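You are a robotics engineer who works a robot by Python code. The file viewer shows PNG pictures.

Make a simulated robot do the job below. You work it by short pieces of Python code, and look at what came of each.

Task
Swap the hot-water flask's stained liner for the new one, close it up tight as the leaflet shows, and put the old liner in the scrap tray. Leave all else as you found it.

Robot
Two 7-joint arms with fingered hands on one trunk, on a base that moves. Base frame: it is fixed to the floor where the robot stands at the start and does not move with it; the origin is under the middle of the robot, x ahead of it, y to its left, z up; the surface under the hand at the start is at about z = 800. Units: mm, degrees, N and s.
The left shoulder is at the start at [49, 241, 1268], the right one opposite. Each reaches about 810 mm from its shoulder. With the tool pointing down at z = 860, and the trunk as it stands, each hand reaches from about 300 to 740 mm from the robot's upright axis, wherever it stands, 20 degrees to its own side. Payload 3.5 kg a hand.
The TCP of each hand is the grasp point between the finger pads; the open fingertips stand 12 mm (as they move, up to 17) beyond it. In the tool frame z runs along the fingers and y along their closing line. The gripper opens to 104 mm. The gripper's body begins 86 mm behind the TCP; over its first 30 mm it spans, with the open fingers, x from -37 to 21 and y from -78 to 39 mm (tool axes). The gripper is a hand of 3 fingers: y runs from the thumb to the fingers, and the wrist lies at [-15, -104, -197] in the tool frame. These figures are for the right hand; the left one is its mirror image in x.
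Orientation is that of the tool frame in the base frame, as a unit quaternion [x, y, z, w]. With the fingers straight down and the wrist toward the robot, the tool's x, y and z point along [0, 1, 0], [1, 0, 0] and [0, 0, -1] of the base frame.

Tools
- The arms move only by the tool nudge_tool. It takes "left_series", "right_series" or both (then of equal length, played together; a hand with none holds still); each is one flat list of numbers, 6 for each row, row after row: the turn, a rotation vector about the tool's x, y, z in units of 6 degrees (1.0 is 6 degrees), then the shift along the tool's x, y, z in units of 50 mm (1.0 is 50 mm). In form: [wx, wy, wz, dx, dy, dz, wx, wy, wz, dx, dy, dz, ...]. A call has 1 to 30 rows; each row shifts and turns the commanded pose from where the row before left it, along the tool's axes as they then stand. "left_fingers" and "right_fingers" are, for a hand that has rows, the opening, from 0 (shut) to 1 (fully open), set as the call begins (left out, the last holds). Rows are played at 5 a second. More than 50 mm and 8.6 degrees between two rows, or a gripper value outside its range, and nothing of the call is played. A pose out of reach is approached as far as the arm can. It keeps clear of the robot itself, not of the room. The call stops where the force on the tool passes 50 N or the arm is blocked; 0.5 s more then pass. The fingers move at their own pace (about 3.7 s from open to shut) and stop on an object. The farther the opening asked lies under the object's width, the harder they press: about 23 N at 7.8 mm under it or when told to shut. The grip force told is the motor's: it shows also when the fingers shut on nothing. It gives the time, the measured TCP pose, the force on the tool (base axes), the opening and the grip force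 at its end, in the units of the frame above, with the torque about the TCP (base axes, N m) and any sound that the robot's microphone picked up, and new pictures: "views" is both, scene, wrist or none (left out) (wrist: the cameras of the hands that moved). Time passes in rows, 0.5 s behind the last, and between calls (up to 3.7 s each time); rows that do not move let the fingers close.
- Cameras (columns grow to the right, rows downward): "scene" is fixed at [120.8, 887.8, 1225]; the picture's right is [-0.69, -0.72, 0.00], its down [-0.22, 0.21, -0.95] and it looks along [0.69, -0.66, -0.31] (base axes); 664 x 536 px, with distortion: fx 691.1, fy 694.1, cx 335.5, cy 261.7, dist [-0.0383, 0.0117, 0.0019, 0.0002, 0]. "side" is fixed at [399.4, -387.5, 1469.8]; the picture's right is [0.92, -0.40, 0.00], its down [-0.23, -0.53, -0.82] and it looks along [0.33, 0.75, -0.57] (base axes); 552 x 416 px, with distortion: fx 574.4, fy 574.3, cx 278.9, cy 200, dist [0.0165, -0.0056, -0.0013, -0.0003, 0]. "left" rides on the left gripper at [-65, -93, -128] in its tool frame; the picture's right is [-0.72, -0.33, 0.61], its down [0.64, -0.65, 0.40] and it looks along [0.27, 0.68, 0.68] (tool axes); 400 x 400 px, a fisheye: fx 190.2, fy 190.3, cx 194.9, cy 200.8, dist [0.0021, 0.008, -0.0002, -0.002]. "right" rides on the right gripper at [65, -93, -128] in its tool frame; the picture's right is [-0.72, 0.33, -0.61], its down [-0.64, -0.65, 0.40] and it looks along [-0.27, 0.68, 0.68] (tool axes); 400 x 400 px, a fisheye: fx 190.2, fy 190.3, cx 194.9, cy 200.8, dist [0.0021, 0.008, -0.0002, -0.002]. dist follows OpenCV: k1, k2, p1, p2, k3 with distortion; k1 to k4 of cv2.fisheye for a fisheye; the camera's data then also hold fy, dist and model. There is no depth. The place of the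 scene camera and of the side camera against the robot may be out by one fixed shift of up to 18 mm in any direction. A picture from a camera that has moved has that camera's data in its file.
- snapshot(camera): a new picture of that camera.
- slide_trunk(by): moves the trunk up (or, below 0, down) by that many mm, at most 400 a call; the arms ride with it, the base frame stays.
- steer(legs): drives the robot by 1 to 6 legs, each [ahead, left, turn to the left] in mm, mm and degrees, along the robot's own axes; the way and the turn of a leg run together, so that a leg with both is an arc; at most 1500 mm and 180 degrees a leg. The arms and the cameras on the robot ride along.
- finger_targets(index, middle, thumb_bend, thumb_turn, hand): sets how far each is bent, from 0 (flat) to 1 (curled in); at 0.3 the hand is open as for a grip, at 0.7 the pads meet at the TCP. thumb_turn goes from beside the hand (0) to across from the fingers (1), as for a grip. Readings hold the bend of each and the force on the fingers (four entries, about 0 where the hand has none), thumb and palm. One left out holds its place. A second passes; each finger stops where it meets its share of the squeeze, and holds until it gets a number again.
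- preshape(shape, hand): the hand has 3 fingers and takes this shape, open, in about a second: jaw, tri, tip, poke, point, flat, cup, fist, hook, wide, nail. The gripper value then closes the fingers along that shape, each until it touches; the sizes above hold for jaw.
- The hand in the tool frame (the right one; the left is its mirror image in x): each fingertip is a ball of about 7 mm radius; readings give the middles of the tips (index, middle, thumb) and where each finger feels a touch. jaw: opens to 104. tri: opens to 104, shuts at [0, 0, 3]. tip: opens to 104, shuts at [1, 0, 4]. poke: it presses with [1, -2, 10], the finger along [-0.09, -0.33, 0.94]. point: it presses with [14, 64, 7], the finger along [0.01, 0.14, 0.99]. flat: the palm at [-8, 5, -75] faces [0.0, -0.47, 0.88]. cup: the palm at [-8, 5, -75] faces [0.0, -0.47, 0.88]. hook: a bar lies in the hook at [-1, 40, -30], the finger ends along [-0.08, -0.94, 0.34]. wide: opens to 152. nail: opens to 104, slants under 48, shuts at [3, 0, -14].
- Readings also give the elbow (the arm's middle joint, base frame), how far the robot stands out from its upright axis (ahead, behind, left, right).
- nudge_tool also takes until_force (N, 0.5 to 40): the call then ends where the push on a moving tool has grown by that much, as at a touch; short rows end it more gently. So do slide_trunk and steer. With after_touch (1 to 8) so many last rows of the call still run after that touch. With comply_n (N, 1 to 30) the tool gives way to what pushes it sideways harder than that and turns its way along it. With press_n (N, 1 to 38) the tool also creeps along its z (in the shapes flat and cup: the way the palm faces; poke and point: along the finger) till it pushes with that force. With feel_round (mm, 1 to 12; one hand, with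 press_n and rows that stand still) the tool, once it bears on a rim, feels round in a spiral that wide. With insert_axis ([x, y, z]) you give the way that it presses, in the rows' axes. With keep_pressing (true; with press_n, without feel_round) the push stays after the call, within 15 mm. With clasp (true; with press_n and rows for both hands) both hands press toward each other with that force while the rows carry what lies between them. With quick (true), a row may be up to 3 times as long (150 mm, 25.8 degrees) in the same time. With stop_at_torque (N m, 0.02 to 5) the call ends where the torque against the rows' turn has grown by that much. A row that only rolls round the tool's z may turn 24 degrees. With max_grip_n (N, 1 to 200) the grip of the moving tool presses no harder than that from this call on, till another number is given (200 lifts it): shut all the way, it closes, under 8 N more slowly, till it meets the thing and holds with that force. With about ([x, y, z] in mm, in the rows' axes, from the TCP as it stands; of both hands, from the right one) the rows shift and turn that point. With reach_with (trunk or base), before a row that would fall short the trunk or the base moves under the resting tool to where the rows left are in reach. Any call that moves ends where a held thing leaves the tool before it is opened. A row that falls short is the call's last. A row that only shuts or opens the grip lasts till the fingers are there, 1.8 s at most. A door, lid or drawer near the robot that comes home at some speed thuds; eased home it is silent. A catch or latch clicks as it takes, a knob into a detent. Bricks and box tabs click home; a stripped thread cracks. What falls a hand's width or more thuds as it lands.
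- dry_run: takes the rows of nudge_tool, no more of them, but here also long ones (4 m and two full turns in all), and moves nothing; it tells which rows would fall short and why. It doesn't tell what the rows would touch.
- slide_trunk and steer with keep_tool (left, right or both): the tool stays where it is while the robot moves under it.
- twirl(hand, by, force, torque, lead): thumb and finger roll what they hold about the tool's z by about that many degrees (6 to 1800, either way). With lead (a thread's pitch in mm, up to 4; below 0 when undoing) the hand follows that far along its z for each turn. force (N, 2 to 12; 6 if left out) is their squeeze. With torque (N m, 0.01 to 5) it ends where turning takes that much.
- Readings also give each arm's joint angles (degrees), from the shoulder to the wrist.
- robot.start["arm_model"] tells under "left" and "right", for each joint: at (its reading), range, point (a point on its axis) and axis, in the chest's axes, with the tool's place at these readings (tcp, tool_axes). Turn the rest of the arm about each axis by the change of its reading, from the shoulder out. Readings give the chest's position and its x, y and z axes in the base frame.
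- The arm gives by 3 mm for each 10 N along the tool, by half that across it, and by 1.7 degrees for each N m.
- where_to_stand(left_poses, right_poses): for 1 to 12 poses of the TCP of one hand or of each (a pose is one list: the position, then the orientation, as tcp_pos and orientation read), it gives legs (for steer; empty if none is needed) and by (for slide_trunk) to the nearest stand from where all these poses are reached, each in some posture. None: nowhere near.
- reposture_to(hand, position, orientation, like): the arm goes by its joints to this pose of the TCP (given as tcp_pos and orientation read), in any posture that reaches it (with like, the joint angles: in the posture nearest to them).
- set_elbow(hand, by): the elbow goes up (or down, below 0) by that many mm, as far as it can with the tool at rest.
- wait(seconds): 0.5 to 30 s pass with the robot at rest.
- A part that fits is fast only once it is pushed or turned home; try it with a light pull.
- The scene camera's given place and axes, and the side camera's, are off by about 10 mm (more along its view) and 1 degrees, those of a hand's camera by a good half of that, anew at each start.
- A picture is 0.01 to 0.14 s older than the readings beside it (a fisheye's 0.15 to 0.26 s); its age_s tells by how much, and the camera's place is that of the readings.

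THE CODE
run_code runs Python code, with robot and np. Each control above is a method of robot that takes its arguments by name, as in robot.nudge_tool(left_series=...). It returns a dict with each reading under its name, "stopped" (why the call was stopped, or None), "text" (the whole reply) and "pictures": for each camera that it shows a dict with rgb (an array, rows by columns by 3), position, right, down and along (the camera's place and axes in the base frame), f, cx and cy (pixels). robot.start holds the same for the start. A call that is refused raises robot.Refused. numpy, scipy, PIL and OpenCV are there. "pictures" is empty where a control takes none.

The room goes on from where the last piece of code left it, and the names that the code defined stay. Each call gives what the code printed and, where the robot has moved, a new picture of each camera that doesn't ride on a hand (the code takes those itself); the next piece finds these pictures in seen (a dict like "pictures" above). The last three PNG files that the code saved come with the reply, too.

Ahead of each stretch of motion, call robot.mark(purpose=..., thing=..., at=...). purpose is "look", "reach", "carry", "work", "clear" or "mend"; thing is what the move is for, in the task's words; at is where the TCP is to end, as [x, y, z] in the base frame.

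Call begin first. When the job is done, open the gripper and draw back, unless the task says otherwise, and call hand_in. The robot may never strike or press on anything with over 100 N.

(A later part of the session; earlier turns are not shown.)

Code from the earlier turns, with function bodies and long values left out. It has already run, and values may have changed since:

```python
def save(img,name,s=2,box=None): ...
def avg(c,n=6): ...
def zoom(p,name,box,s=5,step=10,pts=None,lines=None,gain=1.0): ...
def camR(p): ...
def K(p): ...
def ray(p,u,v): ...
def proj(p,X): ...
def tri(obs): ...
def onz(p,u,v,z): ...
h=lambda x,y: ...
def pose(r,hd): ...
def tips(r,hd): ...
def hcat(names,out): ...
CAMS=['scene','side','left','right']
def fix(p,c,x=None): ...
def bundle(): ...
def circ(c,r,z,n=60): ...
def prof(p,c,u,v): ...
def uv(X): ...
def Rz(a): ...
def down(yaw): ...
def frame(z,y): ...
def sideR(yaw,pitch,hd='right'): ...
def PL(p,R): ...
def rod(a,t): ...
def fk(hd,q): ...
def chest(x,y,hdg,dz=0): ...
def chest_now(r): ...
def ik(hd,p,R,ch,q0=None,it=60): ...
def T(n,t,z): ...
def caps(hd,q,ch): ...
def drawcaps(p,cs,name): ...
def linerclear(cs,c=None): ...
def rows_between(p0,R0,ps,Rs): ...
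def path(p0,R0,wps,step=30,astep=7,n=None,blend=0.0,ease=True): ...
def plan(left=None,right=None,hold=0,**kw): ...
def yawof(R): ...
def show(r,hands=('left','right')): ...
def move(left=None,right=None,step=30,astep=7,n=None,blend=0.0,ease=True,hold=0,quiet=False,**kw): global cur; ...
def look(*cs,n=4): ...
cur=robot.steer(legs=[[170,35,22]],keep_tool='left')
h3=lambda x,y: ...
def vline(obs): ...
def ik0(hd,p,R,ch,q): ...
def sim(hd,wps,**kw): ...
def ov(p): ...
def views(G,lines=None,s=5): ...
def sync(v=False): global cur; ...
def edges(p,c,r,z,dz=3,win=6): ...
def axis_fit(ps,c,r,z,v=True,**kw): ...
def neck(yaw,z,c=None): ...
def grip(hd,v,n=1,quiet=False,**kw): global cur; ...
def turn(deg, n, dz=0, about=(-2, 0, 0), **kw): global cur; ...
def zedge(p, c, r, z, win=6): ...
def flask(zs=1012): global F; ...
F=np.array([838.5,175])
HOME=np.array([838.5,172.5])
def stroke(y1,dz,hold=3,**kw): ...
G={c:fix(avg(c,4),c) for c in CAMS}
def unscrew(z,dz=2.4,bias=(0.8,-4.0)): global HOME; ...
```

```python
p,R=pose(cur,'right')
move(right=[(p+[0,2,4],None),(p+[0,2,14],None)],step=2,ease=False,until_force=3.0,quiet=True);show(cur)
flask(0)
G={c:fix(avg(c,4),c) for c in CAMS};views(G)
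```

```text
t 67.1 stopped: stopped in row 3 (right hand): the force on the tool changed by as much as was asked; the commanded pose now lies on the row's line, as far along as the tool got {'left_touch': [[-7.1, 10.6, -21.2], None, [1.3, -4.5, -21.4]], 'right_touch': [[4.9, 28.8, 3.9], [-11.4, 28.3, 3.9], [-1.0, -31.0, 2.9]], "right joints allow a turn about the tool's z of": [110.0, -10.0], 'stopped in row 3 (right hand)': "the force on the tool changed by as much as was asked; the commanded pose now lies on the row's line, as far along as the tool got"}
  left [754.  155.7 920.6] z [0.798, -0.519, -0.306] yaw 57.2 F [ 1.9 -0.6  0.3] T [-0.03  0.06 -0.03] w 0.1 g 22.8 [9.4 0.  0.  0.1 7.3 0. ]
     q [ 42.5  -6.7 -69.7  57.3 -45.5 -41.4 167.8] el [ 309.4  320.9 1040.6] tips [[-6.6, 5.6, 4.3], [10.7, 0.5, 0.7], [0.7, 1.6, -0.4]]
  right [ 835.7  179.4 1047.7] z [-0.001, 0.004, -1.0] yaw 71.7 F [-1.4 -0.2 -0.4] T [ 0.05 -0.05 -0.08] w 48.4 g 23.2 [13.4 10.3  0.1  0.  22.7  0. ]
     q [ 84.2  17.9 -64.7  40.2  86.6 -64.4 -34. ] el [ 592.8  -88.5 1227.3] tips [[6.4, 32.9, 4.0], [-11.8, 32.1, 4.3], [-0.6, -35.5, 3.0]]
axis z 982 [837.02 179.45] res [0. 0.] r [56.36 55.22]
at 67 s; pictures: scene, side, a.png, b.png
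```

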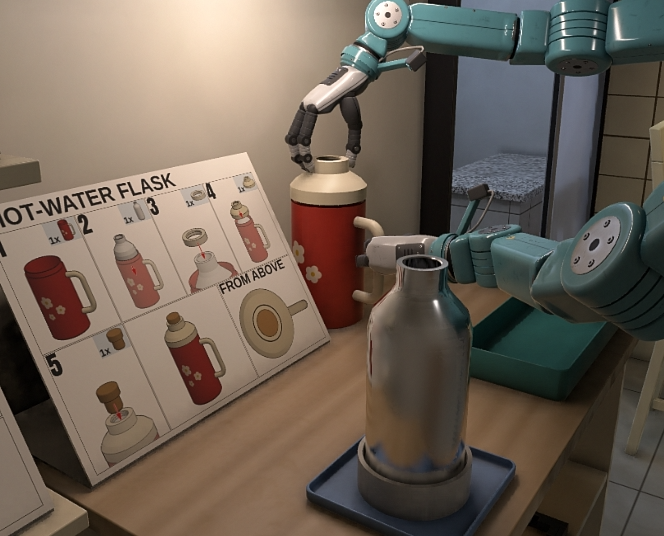

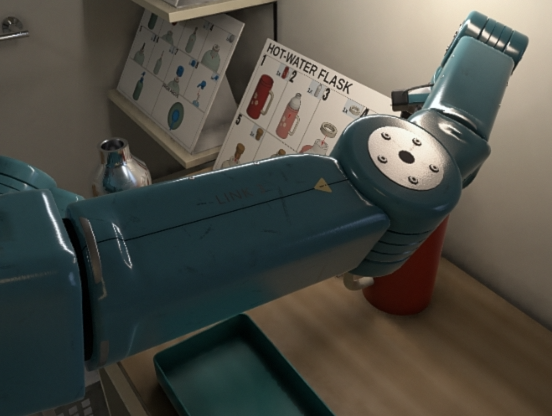

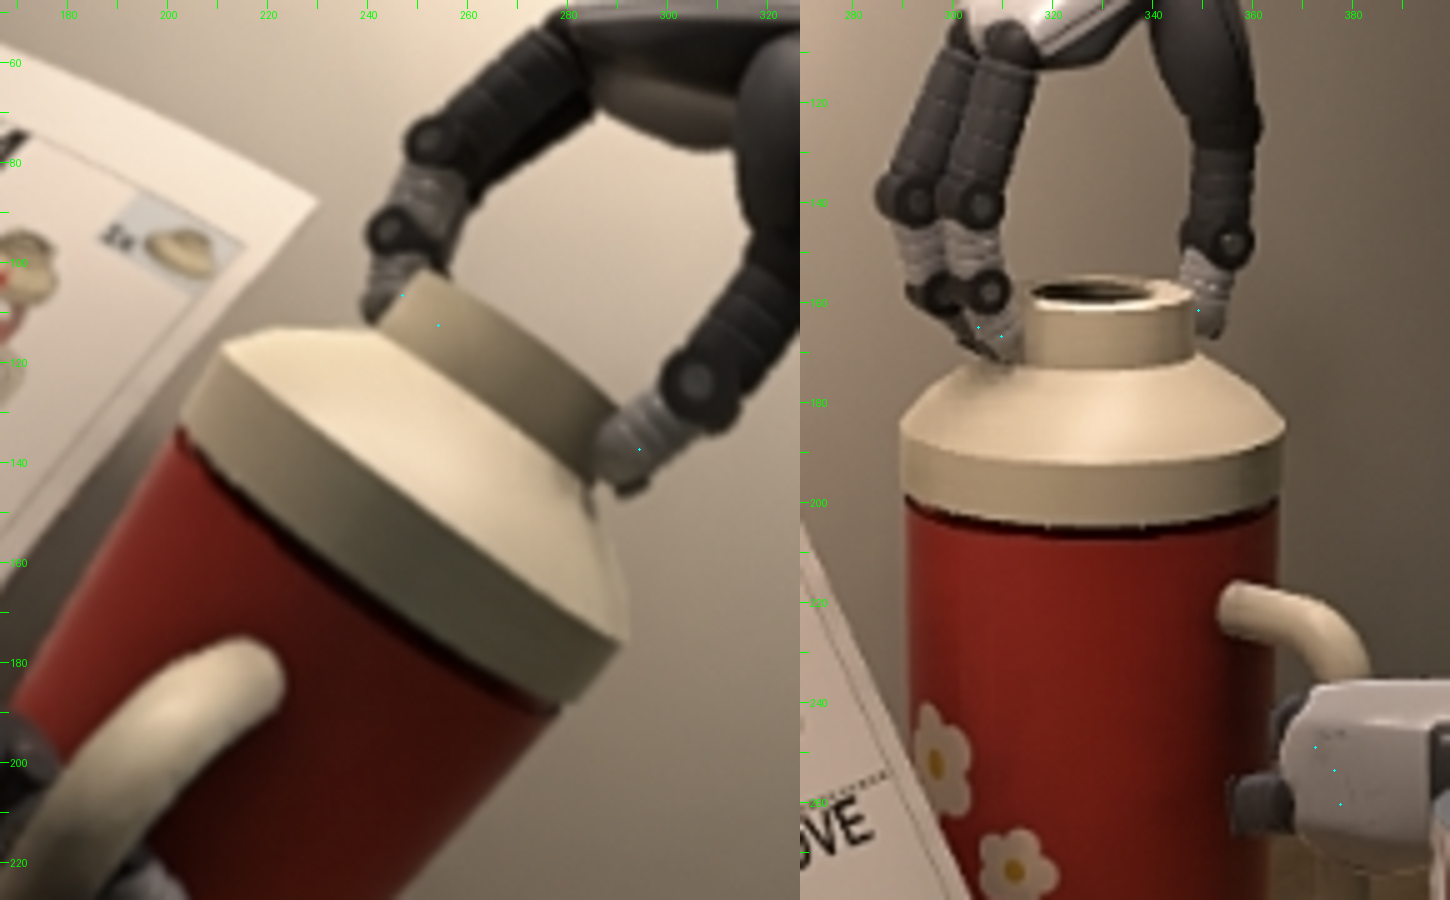

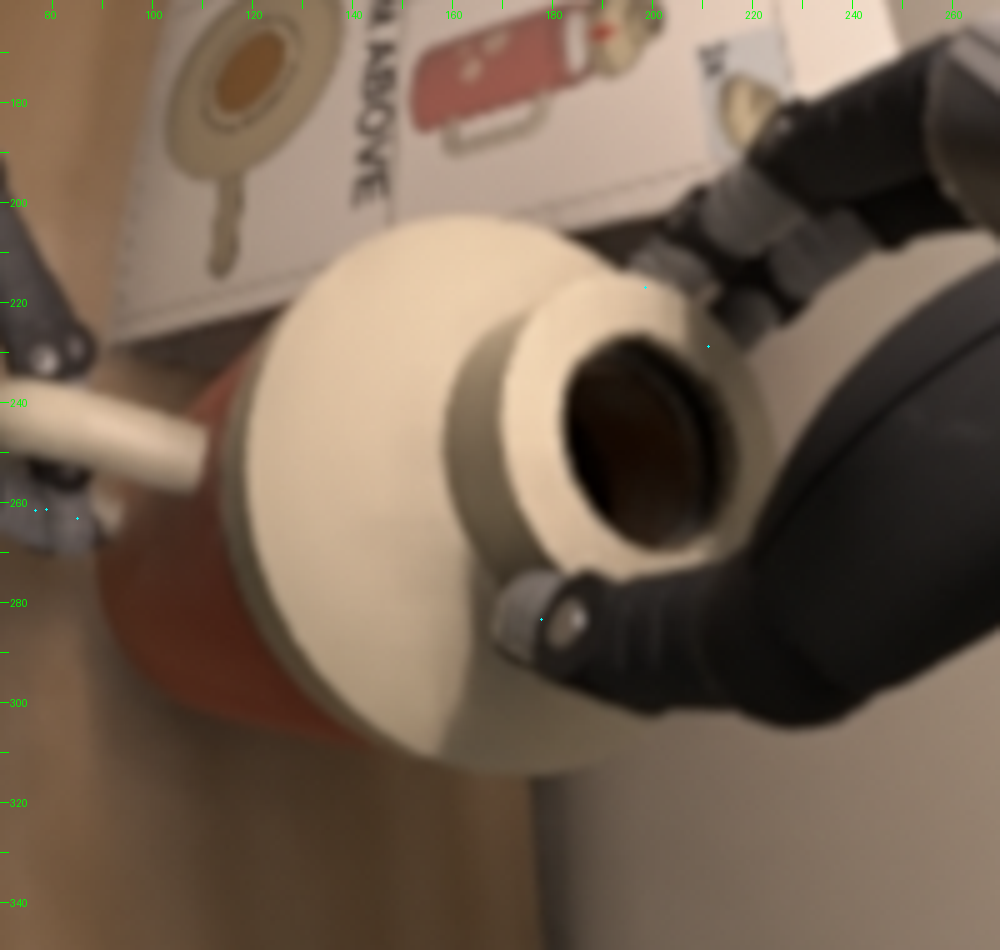

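```python
unscrew(1048,4.2,bias=(0.8,-3))
```

```text
axis z 982 [836.75 181.  ] res [ 0. -0.] r [56.18 55.29]
skirt top [np.float64(1014.61), np.float64(1011.22)]
axis z 982 [836.55 181.11] res [0. 0.] r [56.17 55.41]
skirt top [np.float64(1014.57), np.float64(1011.26)]
t 77.7 stopped: None {'left_mean force': [0.48, -0.62, 0.54], 'left_touch': [[-8.0, 11.4, -22.0], None, [1.0, -4.2, -20.9]], 'right_mean force': [-0.27, 0.66, -5.01], 'right_touch': [[6.5, 28.9, 4.0], [-9.2, 28.6, 4.5], [0.2, -31.6, 3.0]], "right joints allow a turn about the tool's z of": [110.0, -10.0]}
  left [754.  155.8 920.3] z [0.797, -0.519, -0.309] yaw 57.1 F [ 0.8 -0.4  0.3] T [-0.1   0.08 -0.06] w 0.1 g 22.9 [12.8  0.   0.   0.  11.5  0.1]
     q [ 42.5  -6.7 -69.7  57.3 -45.6 -41.5 167.8] el [ 310.6  323.3 1040. ] tips [[-6.8, 3.4, 4.0], [10.3, 1.2, 2.2], [1.0, 1.1, -0.5]]
  right [ 835.1  178.6 1049.6] z [0.002, 0.01, -1.0] yaw 71.6 F [-0.8 -0.4 -5. ] T [ 0.09 -0.02 -0.05] w 48.7 g 23.2 [14.6  9.2  0.   0.1 22.3  0. ]
     q [ 83.6  18.8 -63.9  42.2  85.9 -64.4 -33. ] el [ 592.3  -92.4 1222.6] tips [[6.0, 33.0, 3.6], [-10.8, 33.1, 3.0], [-0.9, -35.3, 2.8]]
axis z 982 [835.94 179.42] res [ 0. -0.] r [56.08 55.26]
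skirt top [np.float64(1016.52), np.float64(1012.47)]
at 78 s; pictures: scene, side, a.png, b.png
```

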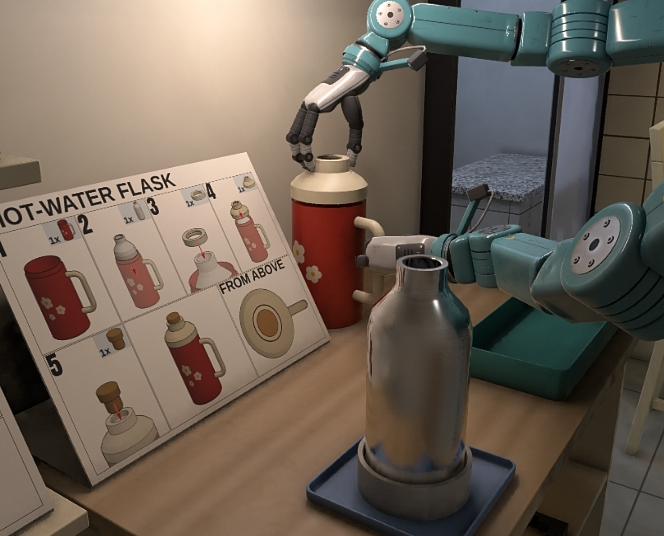

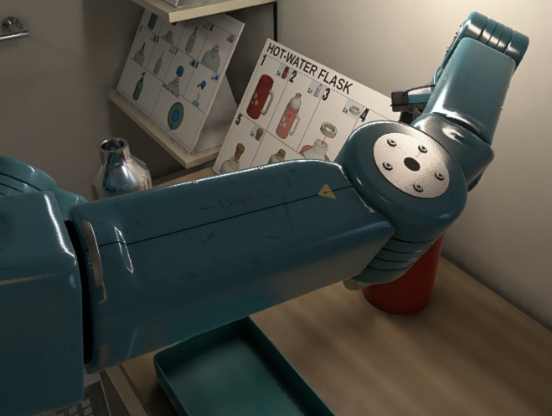

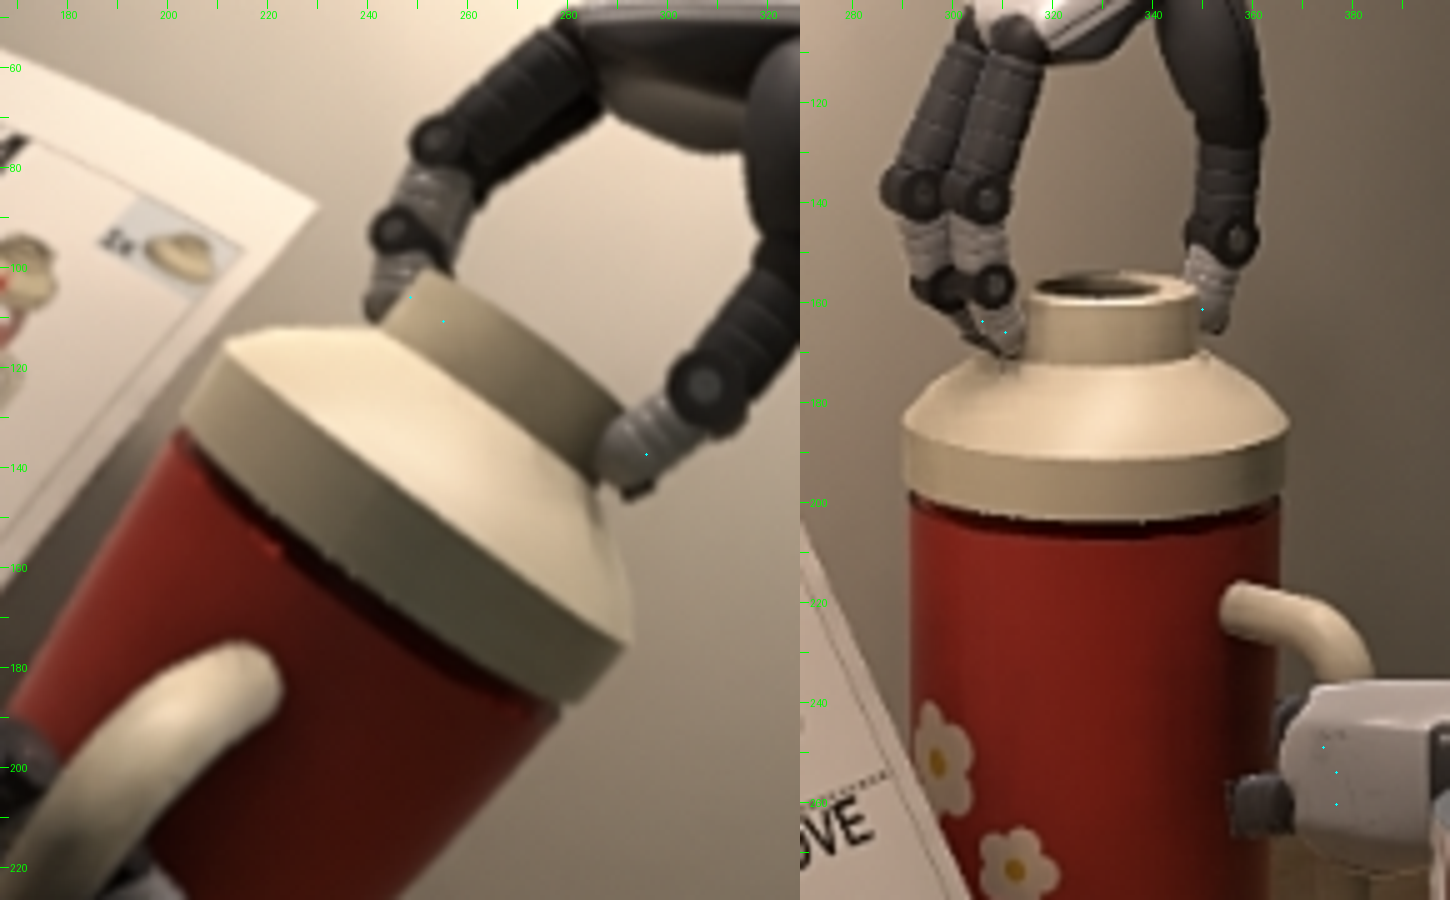

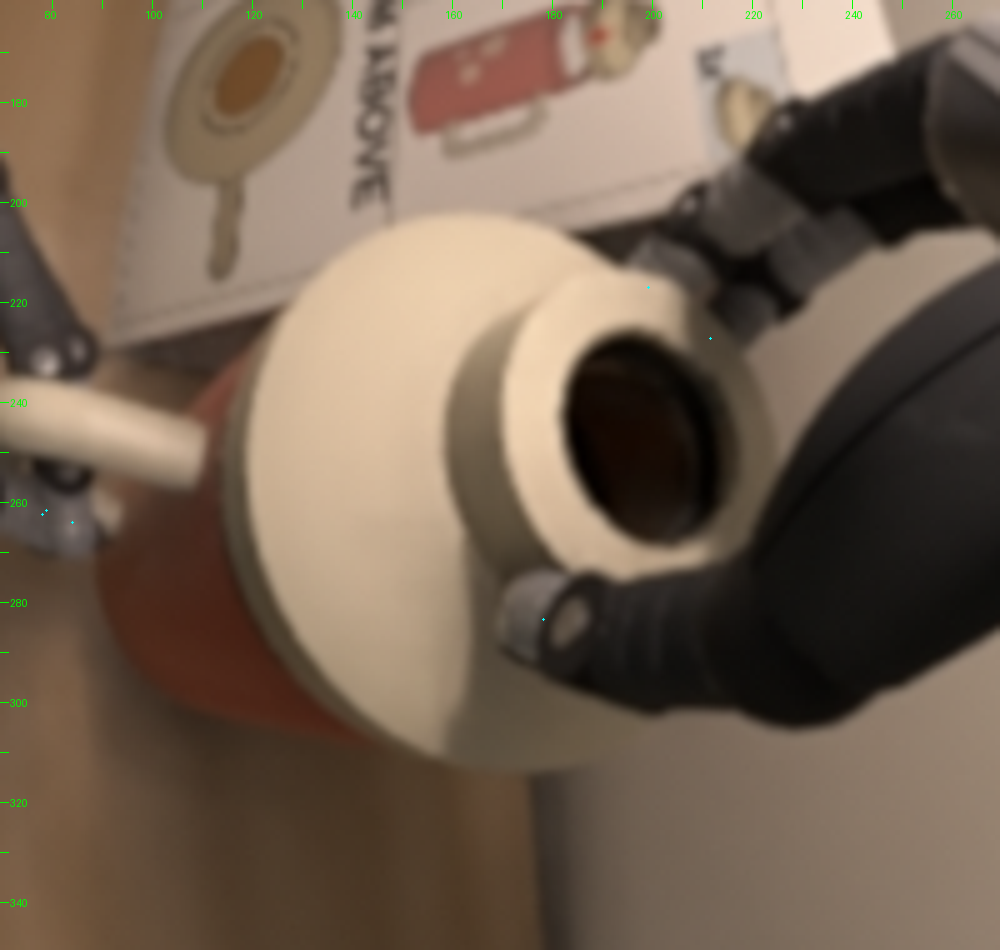

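```python
unscrew(1049.5,4.2,bias=(0.8,-3))
```

```text
axis z 982 [835.38 182.22] res [0. 0.] r [56.1  55.32]
skirt top [np.float64(1015.61), np.float64(1012.3)]
axis z 982 [835.36 182.25] res [-0.  0.] r [56.1  55.29]
skirt top [np.float64(1015.61), np.float64(1012.5)]
t 88.6 stopped: None {'left_mean force': [-0.54, -0.51, 0.07], 'left_touch': [[-7.8, 11.3, -24.3], None, [0.9, -3.9, -21.9]], 'right_mean force': [0.51, 0.58, -4.82], 'right_touch': [[6.1, 30.4, 3.9], [-9.7, 29.4, 4.5], [-0.2, -30.1, 2.8]], "right joints allow a turn about the tool's z of": [110.0, -10.0]}
  left [753.8 155.7 920.2] z [0.798, -0.518, -0.309] yaw 57.2 F [-0.9 -0.2  0. ] T [-0.08  0.04  0.02] w 0.1 g 22.8 [8.  0.  0.  0.  8.7 0. ]
     q [ 42.4  -6.8 -69.7  57.  -45.9 -41.4 168.2] el [ 308.6  321.1 1039.1] tips [[-6.9, 3.6, 3.4], [10.3, 1.2, 2.2], [1.4, 2.2, -1.2]]
  right [ 834.   180.1 1053.5] z [-0.001, 0.006, -1.0] yaw 72.1 F [ 0.3  1.  -5.7] T [ 0.11 -0.05 -0.06] w 49.0 g 23.0 [15.   8.1  0.   0.  21.9  0. ]
     q [ 83.9  17.8 -62.7  41.   84.8 -65.4 -33.5] el [ 590.9  -89.9 1225.9] tips [[5.1, 33.6, 4.2], [-10.9, 33.2, 3.6], [0.0, -35.0, 2.8]]
axis z 982 [834.81 182.95] res [-0.  0.] r [56.16 55.18]
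skirt top [np.float64(1017.86), np.float64(1013.87)]
at 89 s; pictures: scene, side, a.png, b.png
```

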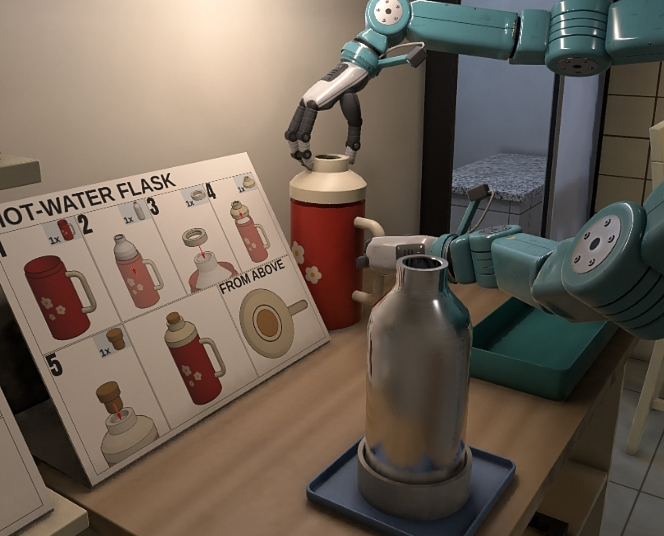

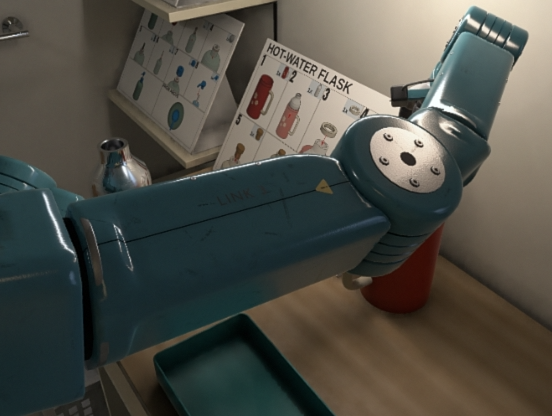

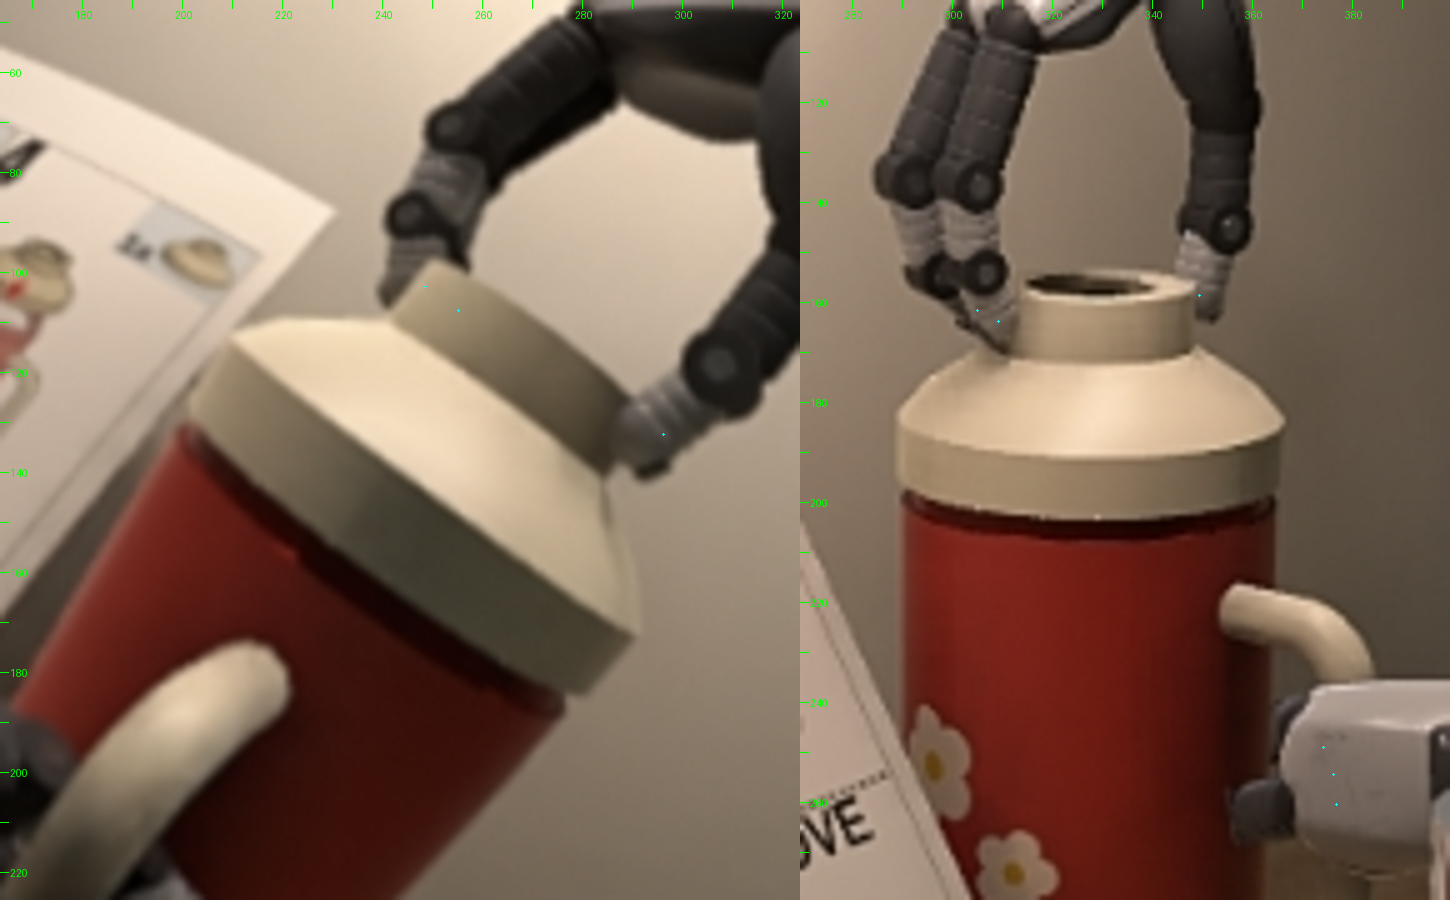

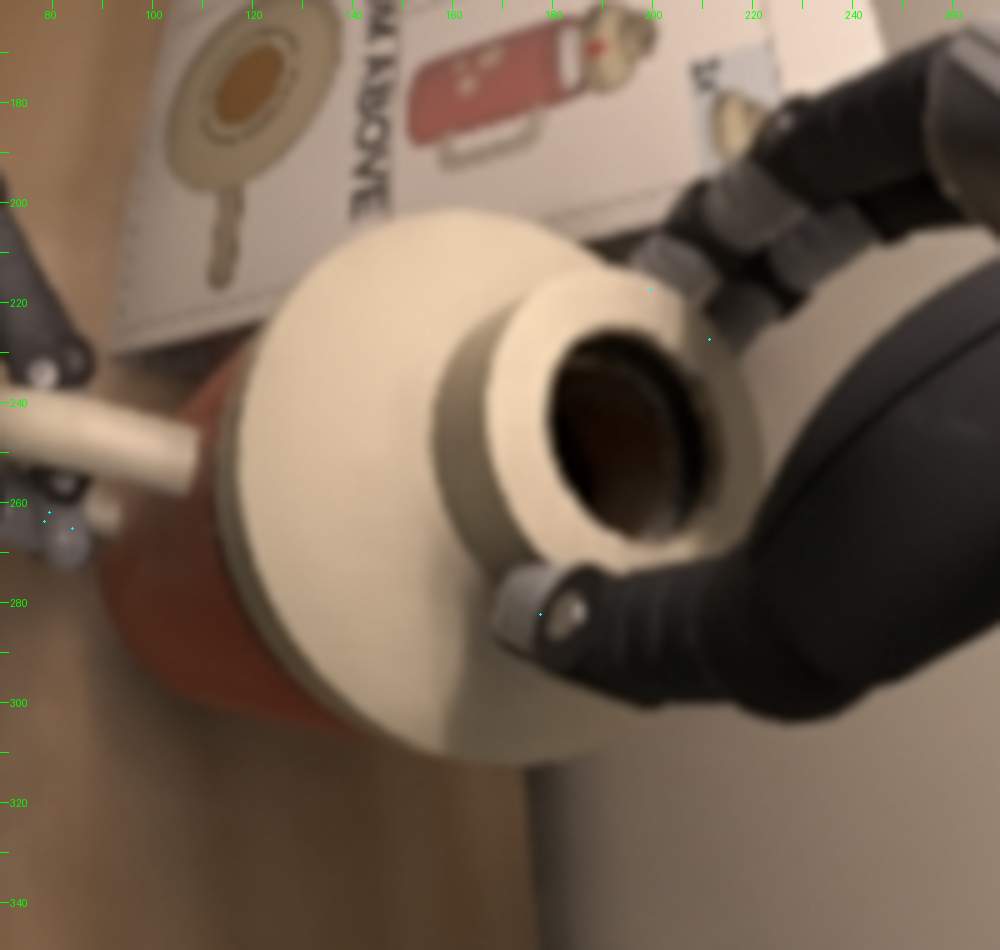

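```python
def unscrew(z,dz=2.4,bias=(0.8,-4.0),zs=1016):
    global HOME
    grip('right',0.72,quiet=True);flask(zs)
    move(right=[neck(-35,z,F+[0,-1.5])],astep=8.2,quiet=True)
    flask(zs);HOME=F+bias
    grip('right',0,quiet=True)
    stroke(72,dz,stop_at_torque=0.8)
    flask(zs+2)
    G={c:fix(avg(c,4),c) for c in CAMS};views(G)
unscrew(1050,4.2,bias=(1.0,-4))
```

```text
axis z 982 [832.24 187.43] res [-0.  0.] r [56.12 58.1 ]
skirt top [np.float64(1017.48), np.float64(1014.37)]
axis z 982 [831.91 187.74] res [0. 0.] r [55.96 57.52]
skirt top [np.float64(1017.58), np.float64(1013.87)]
t 100.2 stopped: None {'left_mean force': [-1.15, -0.75, -0.19], 'left_touch': [[-8.4, 10.9, -25.1], None, [0.5, -3.9, -21.5]], 'right_mean force': [1.52, 0.63, -0.72], 'right_touch': [[4.6, 32.0, 4.0], [-8.5, 30.8, 4.6], [0.4, -29.2, 2.9]], "right joints allow a turn about the tool's z of": [110.0, -10.0]}
  left [753.5 155.8 920.2] z [0.798, -0.517, -0.308] yaw 57.2 F [-1.5 -0.4 -0.2] T [-0.09  0.    0.01] w 0.1 g 23.3 [7.7 0.  0.  0.  8.5 0. ]
     q [ 42.4  -6.8 -69.7  56.9 -46.  -41.3 168.4] el [ 309.7  323.2 1041.9] tips [[-7.5, 2.6, 2.5], [10.7, 2.5, 1.8], [1.4, 2.4, -1.0]]
  right [ 832.2  184.5 1054.3] z [0.006, 0.009, -1.0] yaw 71.8 F [ 0.8  0.8 -0.4] T [ 0.04 -0.05  0.03] w 50.4 g 22.7 [13.1  8.9  0.   0.  20.8  0. ]
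     q [ 84.1  18.4 -64.4  42.8  85.7 -64.5 -32. ] el [ 591.3  -92.4 1226.8] tips [[7.2, 35.9, 3.2], [-11.2, 33.9, 4.4], [1.2, -31.8, 3.0]]
axis z 982 [832.43 189.46] res [ 0. -0.] r [56.12 56.03]
skirt top [np.float64(1019.09), np.float64(1015.07)]
at 100 s; pictures: scene, side, a.png, b.png
```

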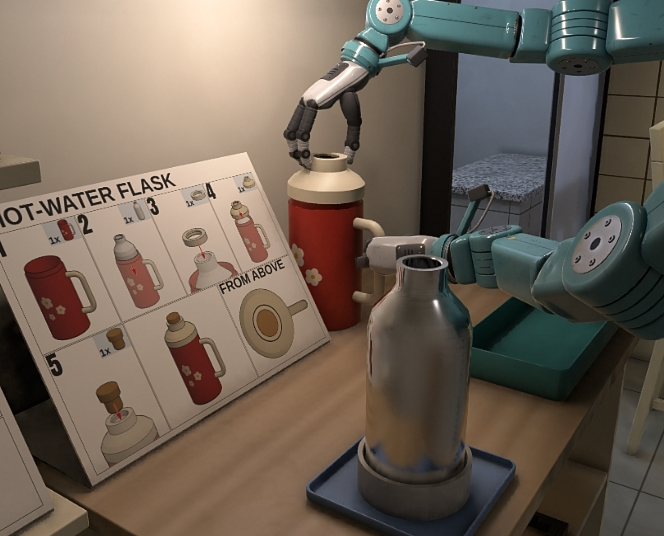

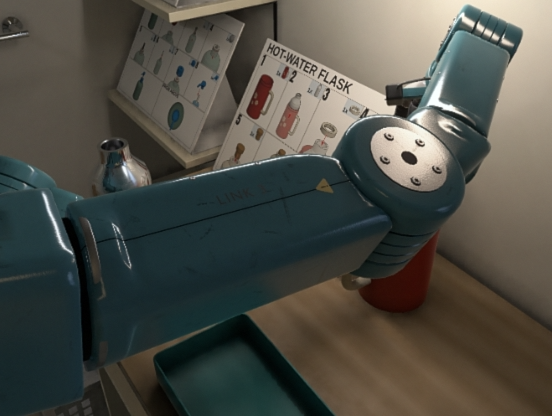

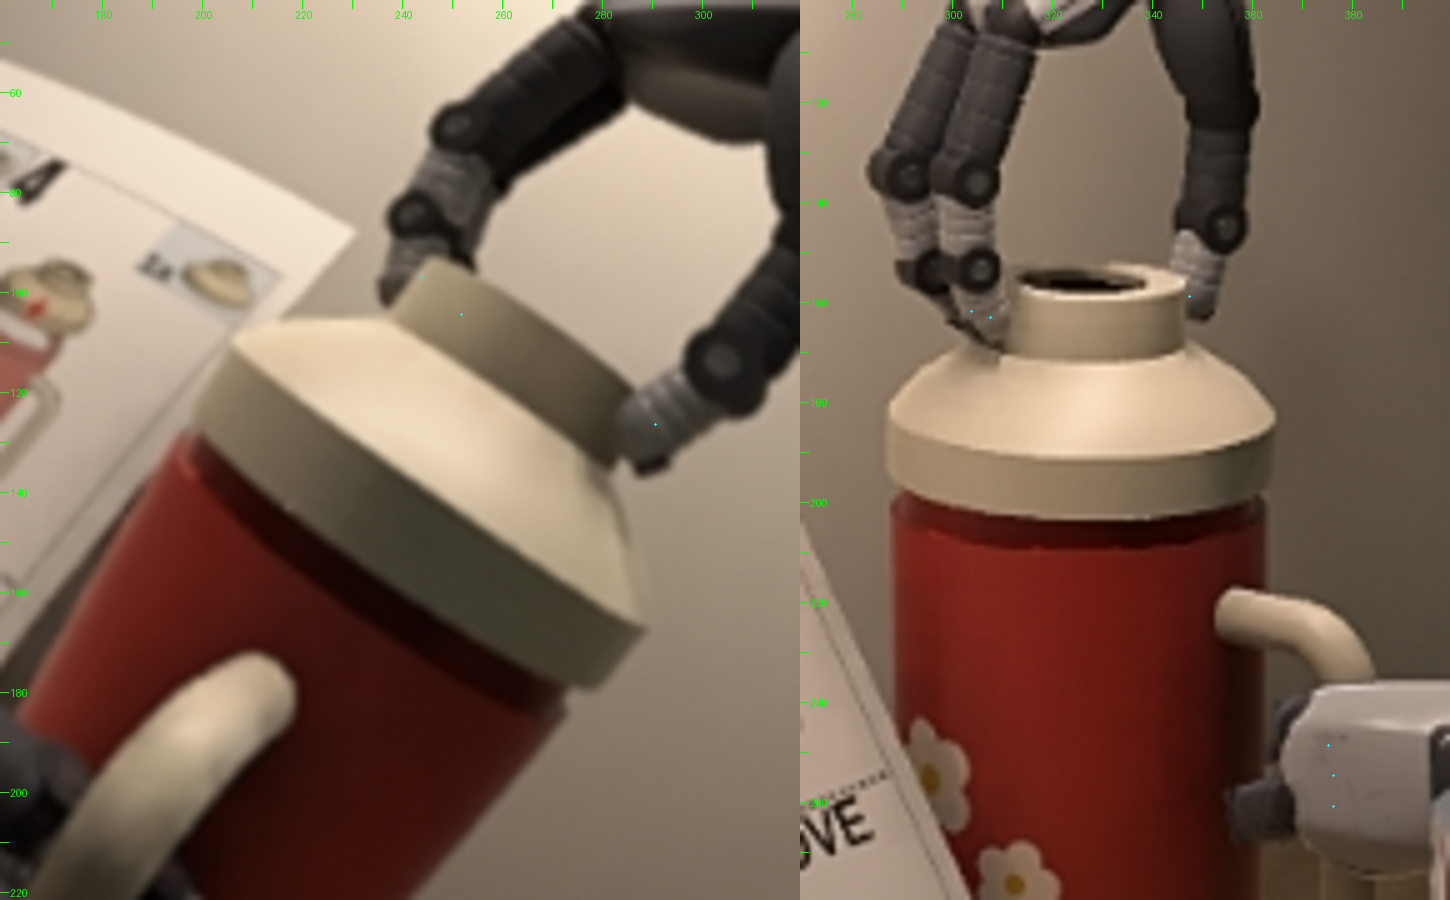

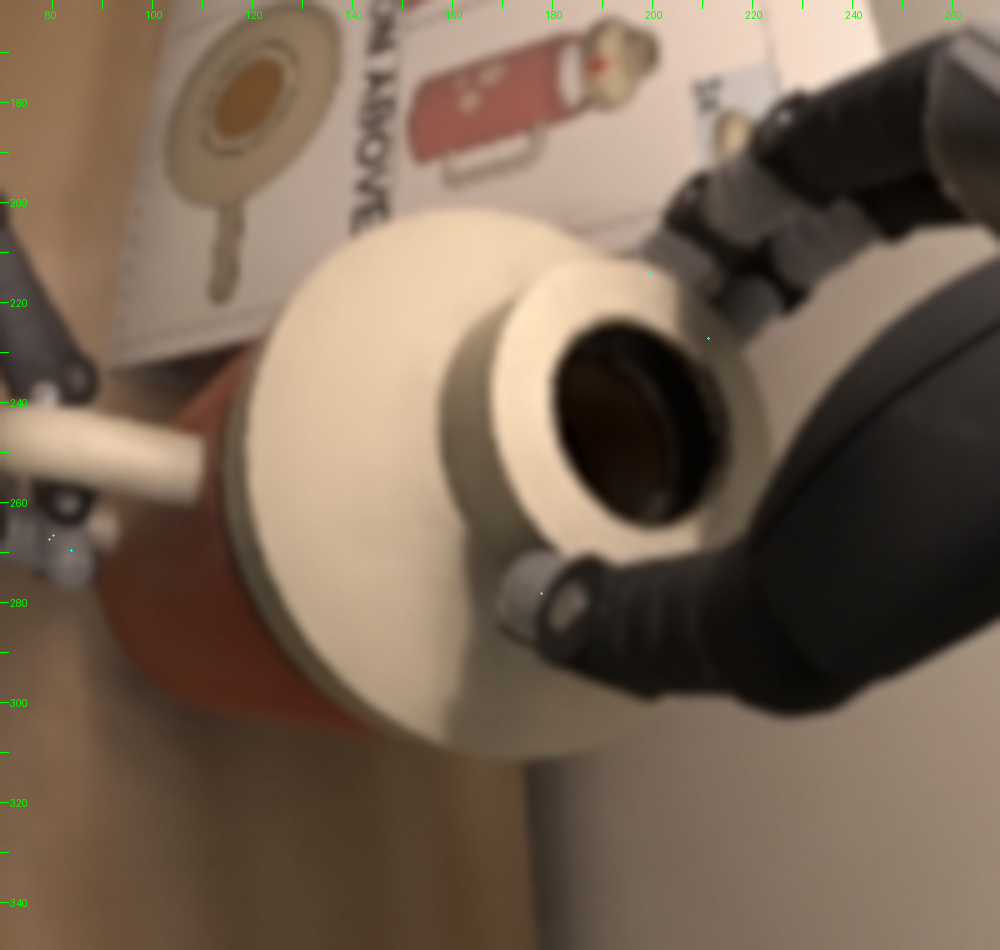

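```python
sync(True);shgrip=pose(cur,'right');p,R=shgrip
robot.mark(purpose='carry',thing='flask shoulder',at=[float(x) for x in T(700,-150,856)])
move(right=[(p+[0.5,1.5,5],None),(p+[0.5,1.5,62],None)],step=5,ease=False,until_force=4.0,quiet=True);show(cur)
flask(0)
G={c:fix(avg(c,4),c) for c in CAMS};views(G)
```

```text
settled left [753.87 157.94 919.51] [0. 0. 0.] [0.796, -0.519, -0.31]
settled right [ 830.79  184.61 1055.35] [0. 0. 0.] [0.004, 0.01, -1.0]
t 103.2 stopped: None {'left_touch': [[-7.6, 11.5, -25.0], None, [1.1, -3.1, -22.2]], 'right_touch': [[4.8, 31.7, 3.5], [-7.7, 30.8, 3.5], [0.2, -28.2, 2.9]], "right joints allow a turn about the tool's z of": [100.0, -10.0]}
  left [753.7 155.9 920.2] z [0.797, -0.52, -0.308] yaw 57.1 F [-0.4 -0.1  0.3] T [-0.15  0.01  0.03] w 0.1 g 23.2 [8.4 0.  0.  0.  8.2 0. ]
     q [ 42.4  -6.7 -69.7  57.2 -45.8 -41.4 168.1] el [ 307.4  321.2 1039.6] tips [[-7.5, 2.6, 2.5], [10.7, 2.5, 1.8], [1.4, 2.4, -1.0]]
  right [ 831.1  187.7 1116.5] z [-0.002, 0.002, -1.0] yaw 71.8 F [-0.6  0.3 -0.5] T [-0.01  0.    0.01] w 50.4 g 22.9 [13.1  8.4  0.   0.1 21.3  0.1]
     q [ 91.8  17.  -66.5  39.8  89.  -69.7 -30.7] el [ 594.   -80.3 1265.3] tips [[7.2, 35.9, 3.2], [-11.2, 33.9, 4.4], [1.2, -31.8, 3.0]]
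axis z 982 [832.41 189.56] res [-0. -0.] r [55.88 56.12]
at 103 s; pictures: scene, side, a.png, b.png
```

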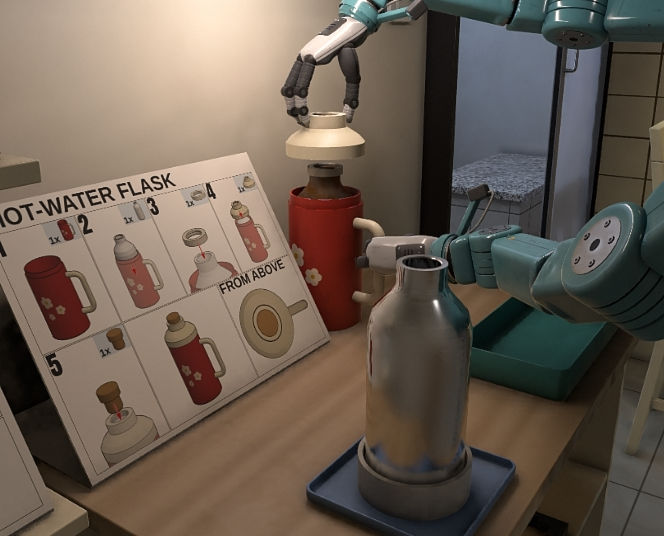

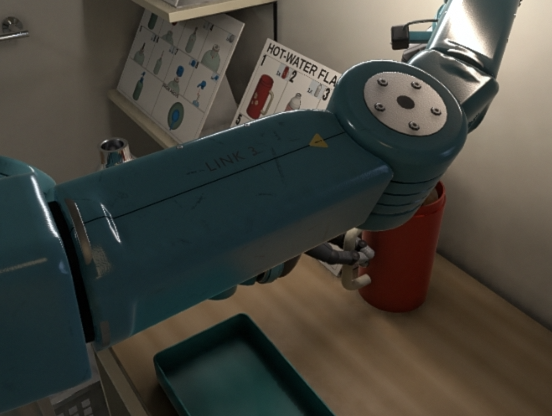

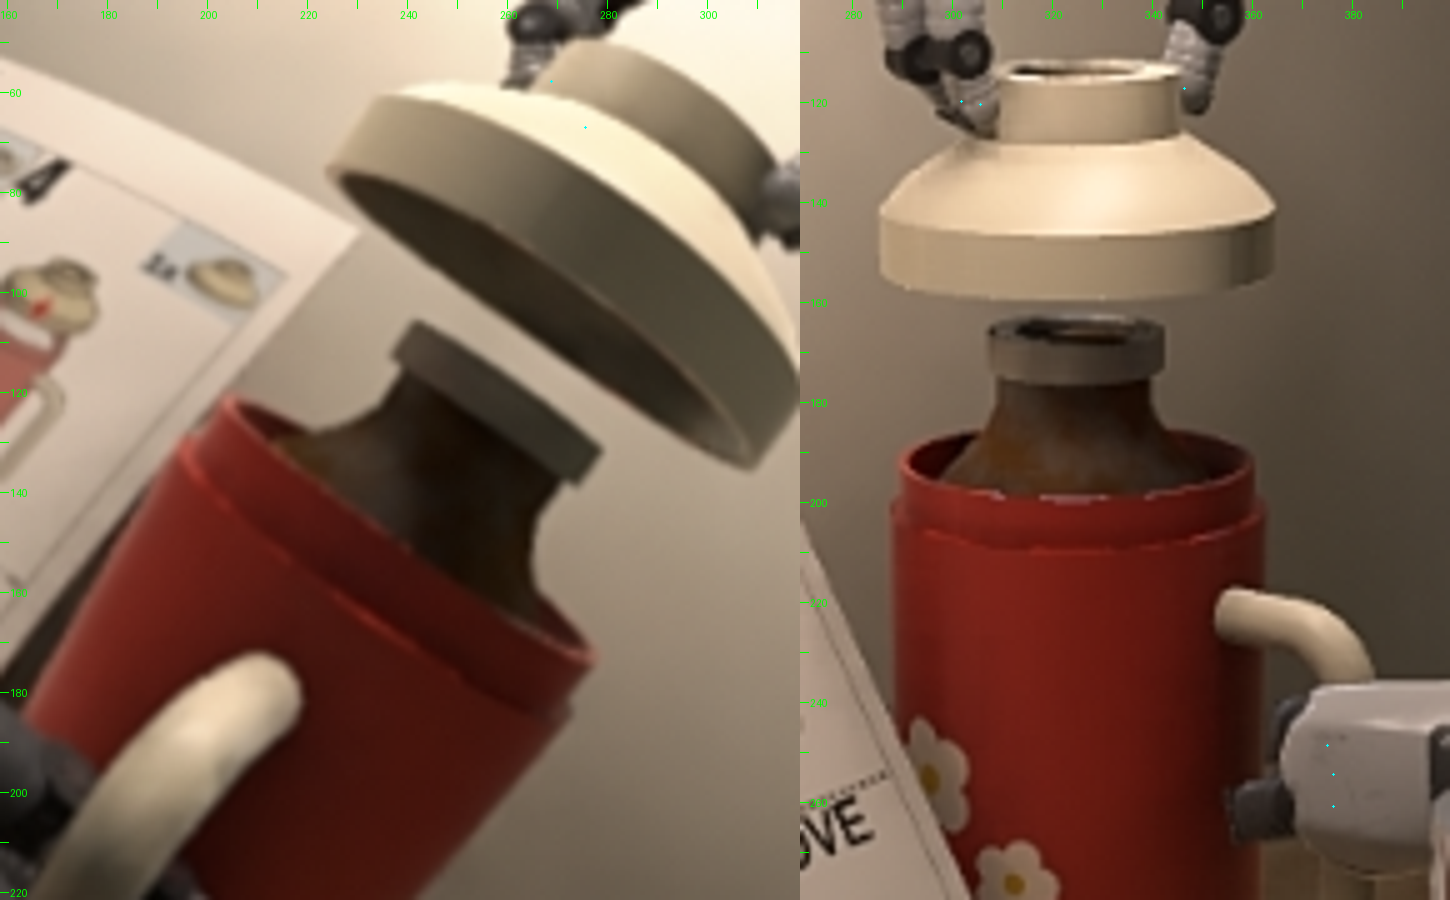

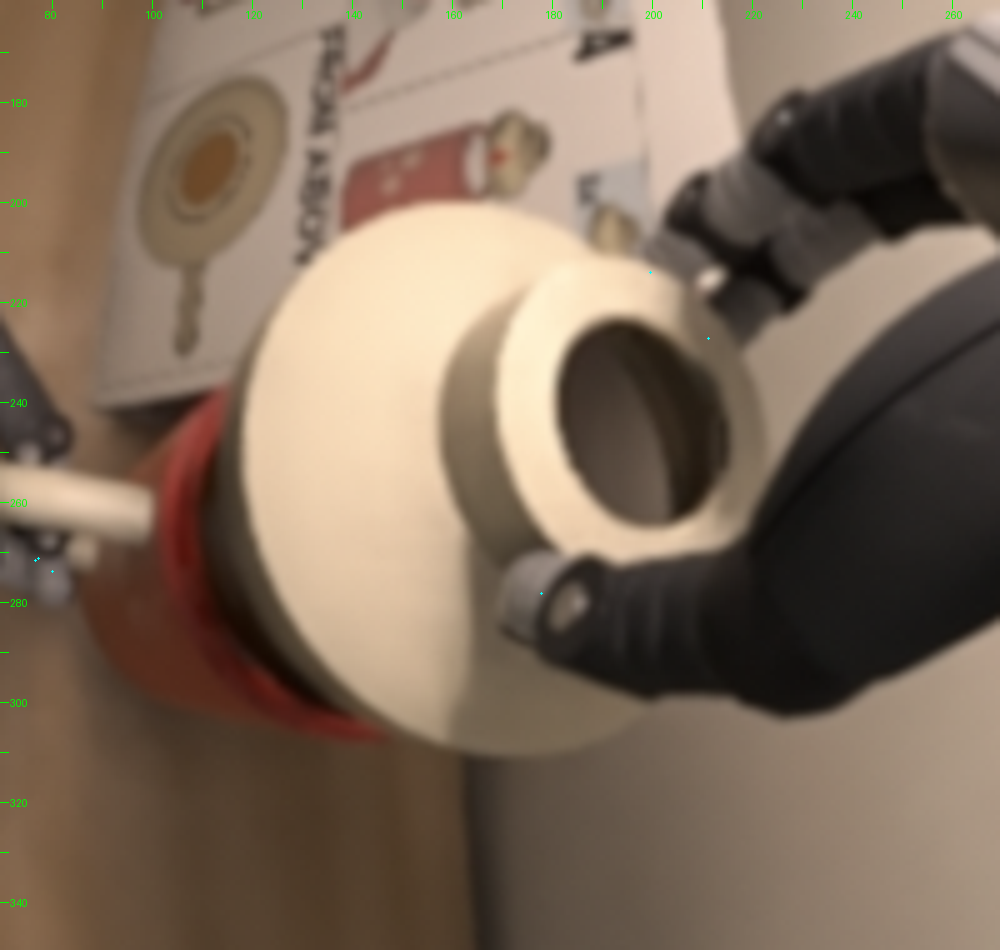

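```python
Gopen=G
SH=T(700,-150,0);Rs=down(50);p,R=pose(cur,'right')
wr=[(T(810,-115,1112),None),(SH+[0,0,960],Rs),(SH+[0,0,868],Rs)]
print(robot.dry_run(**plan(right=wr,step=36,blend=.8))['text'])
move(right=wr,step=36,blend=.8)
sync(True)
move(right=[(SH+[0,0,850],Rs)],step=2.5,ease=False,until_force=3)
sync(True);shpark=pose(cur,'right')
G={c:fix(avg(c,6),c) for c in CAMS};Gring0=G;views(G)
zoom(G['side'],'c.png',(350,140,480,250),8,gain=1.3)
```

```text
every row is in reach
right fingertips at the last pose, as now bent (base frame): [[735.0, 25.0, 865.0], [748.0, 13.0, 865.0], [696.0, -31.0, 866.0]]
t 106.5 stopped: None {'left_touch': [[-7.8, 11.6, -25.0], None, [0.5, -3.7, -21.9]], 'right_touch': [[5.0, 32.2, 4.5], [-9.1, 31.1, 4.9], [-0.6, -27.8, 3.3]], "right joints allow a turn about the tool's z of": [170.0, -150.0]}
  right [717.4  -5.5 867.7] z [0.001, -0.003, -1.0] yaw 50.4 F [0.6 0.7 0. ] T [0.01 0.   0.02] w 50.4 g 23.7 [13.3  8.3  0.   0.  21.3  0. ]
     q [ 53.1  60.1 -74.1  99.1  54.6 -37.4  18.9] el [ 514.8 -314.4 1158. ] tips [[7.2, 35.9, 3.2], [-11.2, 33.9, 4.4], [1.2, -31.8, 3.0]]
settled left [754.04 158.03 919.55] [ 0.34  2.13 -0.65] [0.796, -0.52, -0.31]
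settled right [716.5   -5.31 870.22] [-0.9   0.19  2.52] [0.002, -0.004, -1.0]
t 108.8 stopped: stopped in row 9 (right hand): the force on the tool changed by as much as was asked; the commanded pose now lies on the row's line, as far along as the tool got {'left_touch': [[-8.4, 11.1, -25.3], None, [0.5, -3.5, -22.3]], 'right_touch': [[4.8, 32.5, 3.3], [-9.5, 30.6, 4.4], [0.1, -28.4, 3.6]], "right joints allow a turn about the tool's z of": [190.0, -10.0], 'stopped in row 9 (right hand)': "the force on the tool changed by as much as was asked; the commanded pose now lies on the row's line, as far along as the tool got"}
  right [717.1  -7.9 854.3] z [0.001, -0.004, -1.0] yaw 49.9 F [ 0.2 -0.9  0. ] T [-0.01 -0.02  0.01] w 50.2 g 22.9 [13.6  8.2  0.   0.1 21.8  0. ]
     q [ 51.5  59.2 -74.2  97.2  53.2 -35.6  19.2] el [ 516.5 -311.2 1150.8] tips [[7.2, 35.9, 3.2], [-11.2, 33.9, 4.4], [0.8, -32.8, 2.1]]
settled left [754.18 156.1  919.03] [ 0.58  0.4  -1.07] [0.797, -0.52, -0.307]
settled right [715.54  -9.19 855.7 ] [-1.56 -1.29  1.4 ] [0.002, -0.002, -1.0]
at 109 s; pictures: scene, side, a.png, b.png, c.png
```

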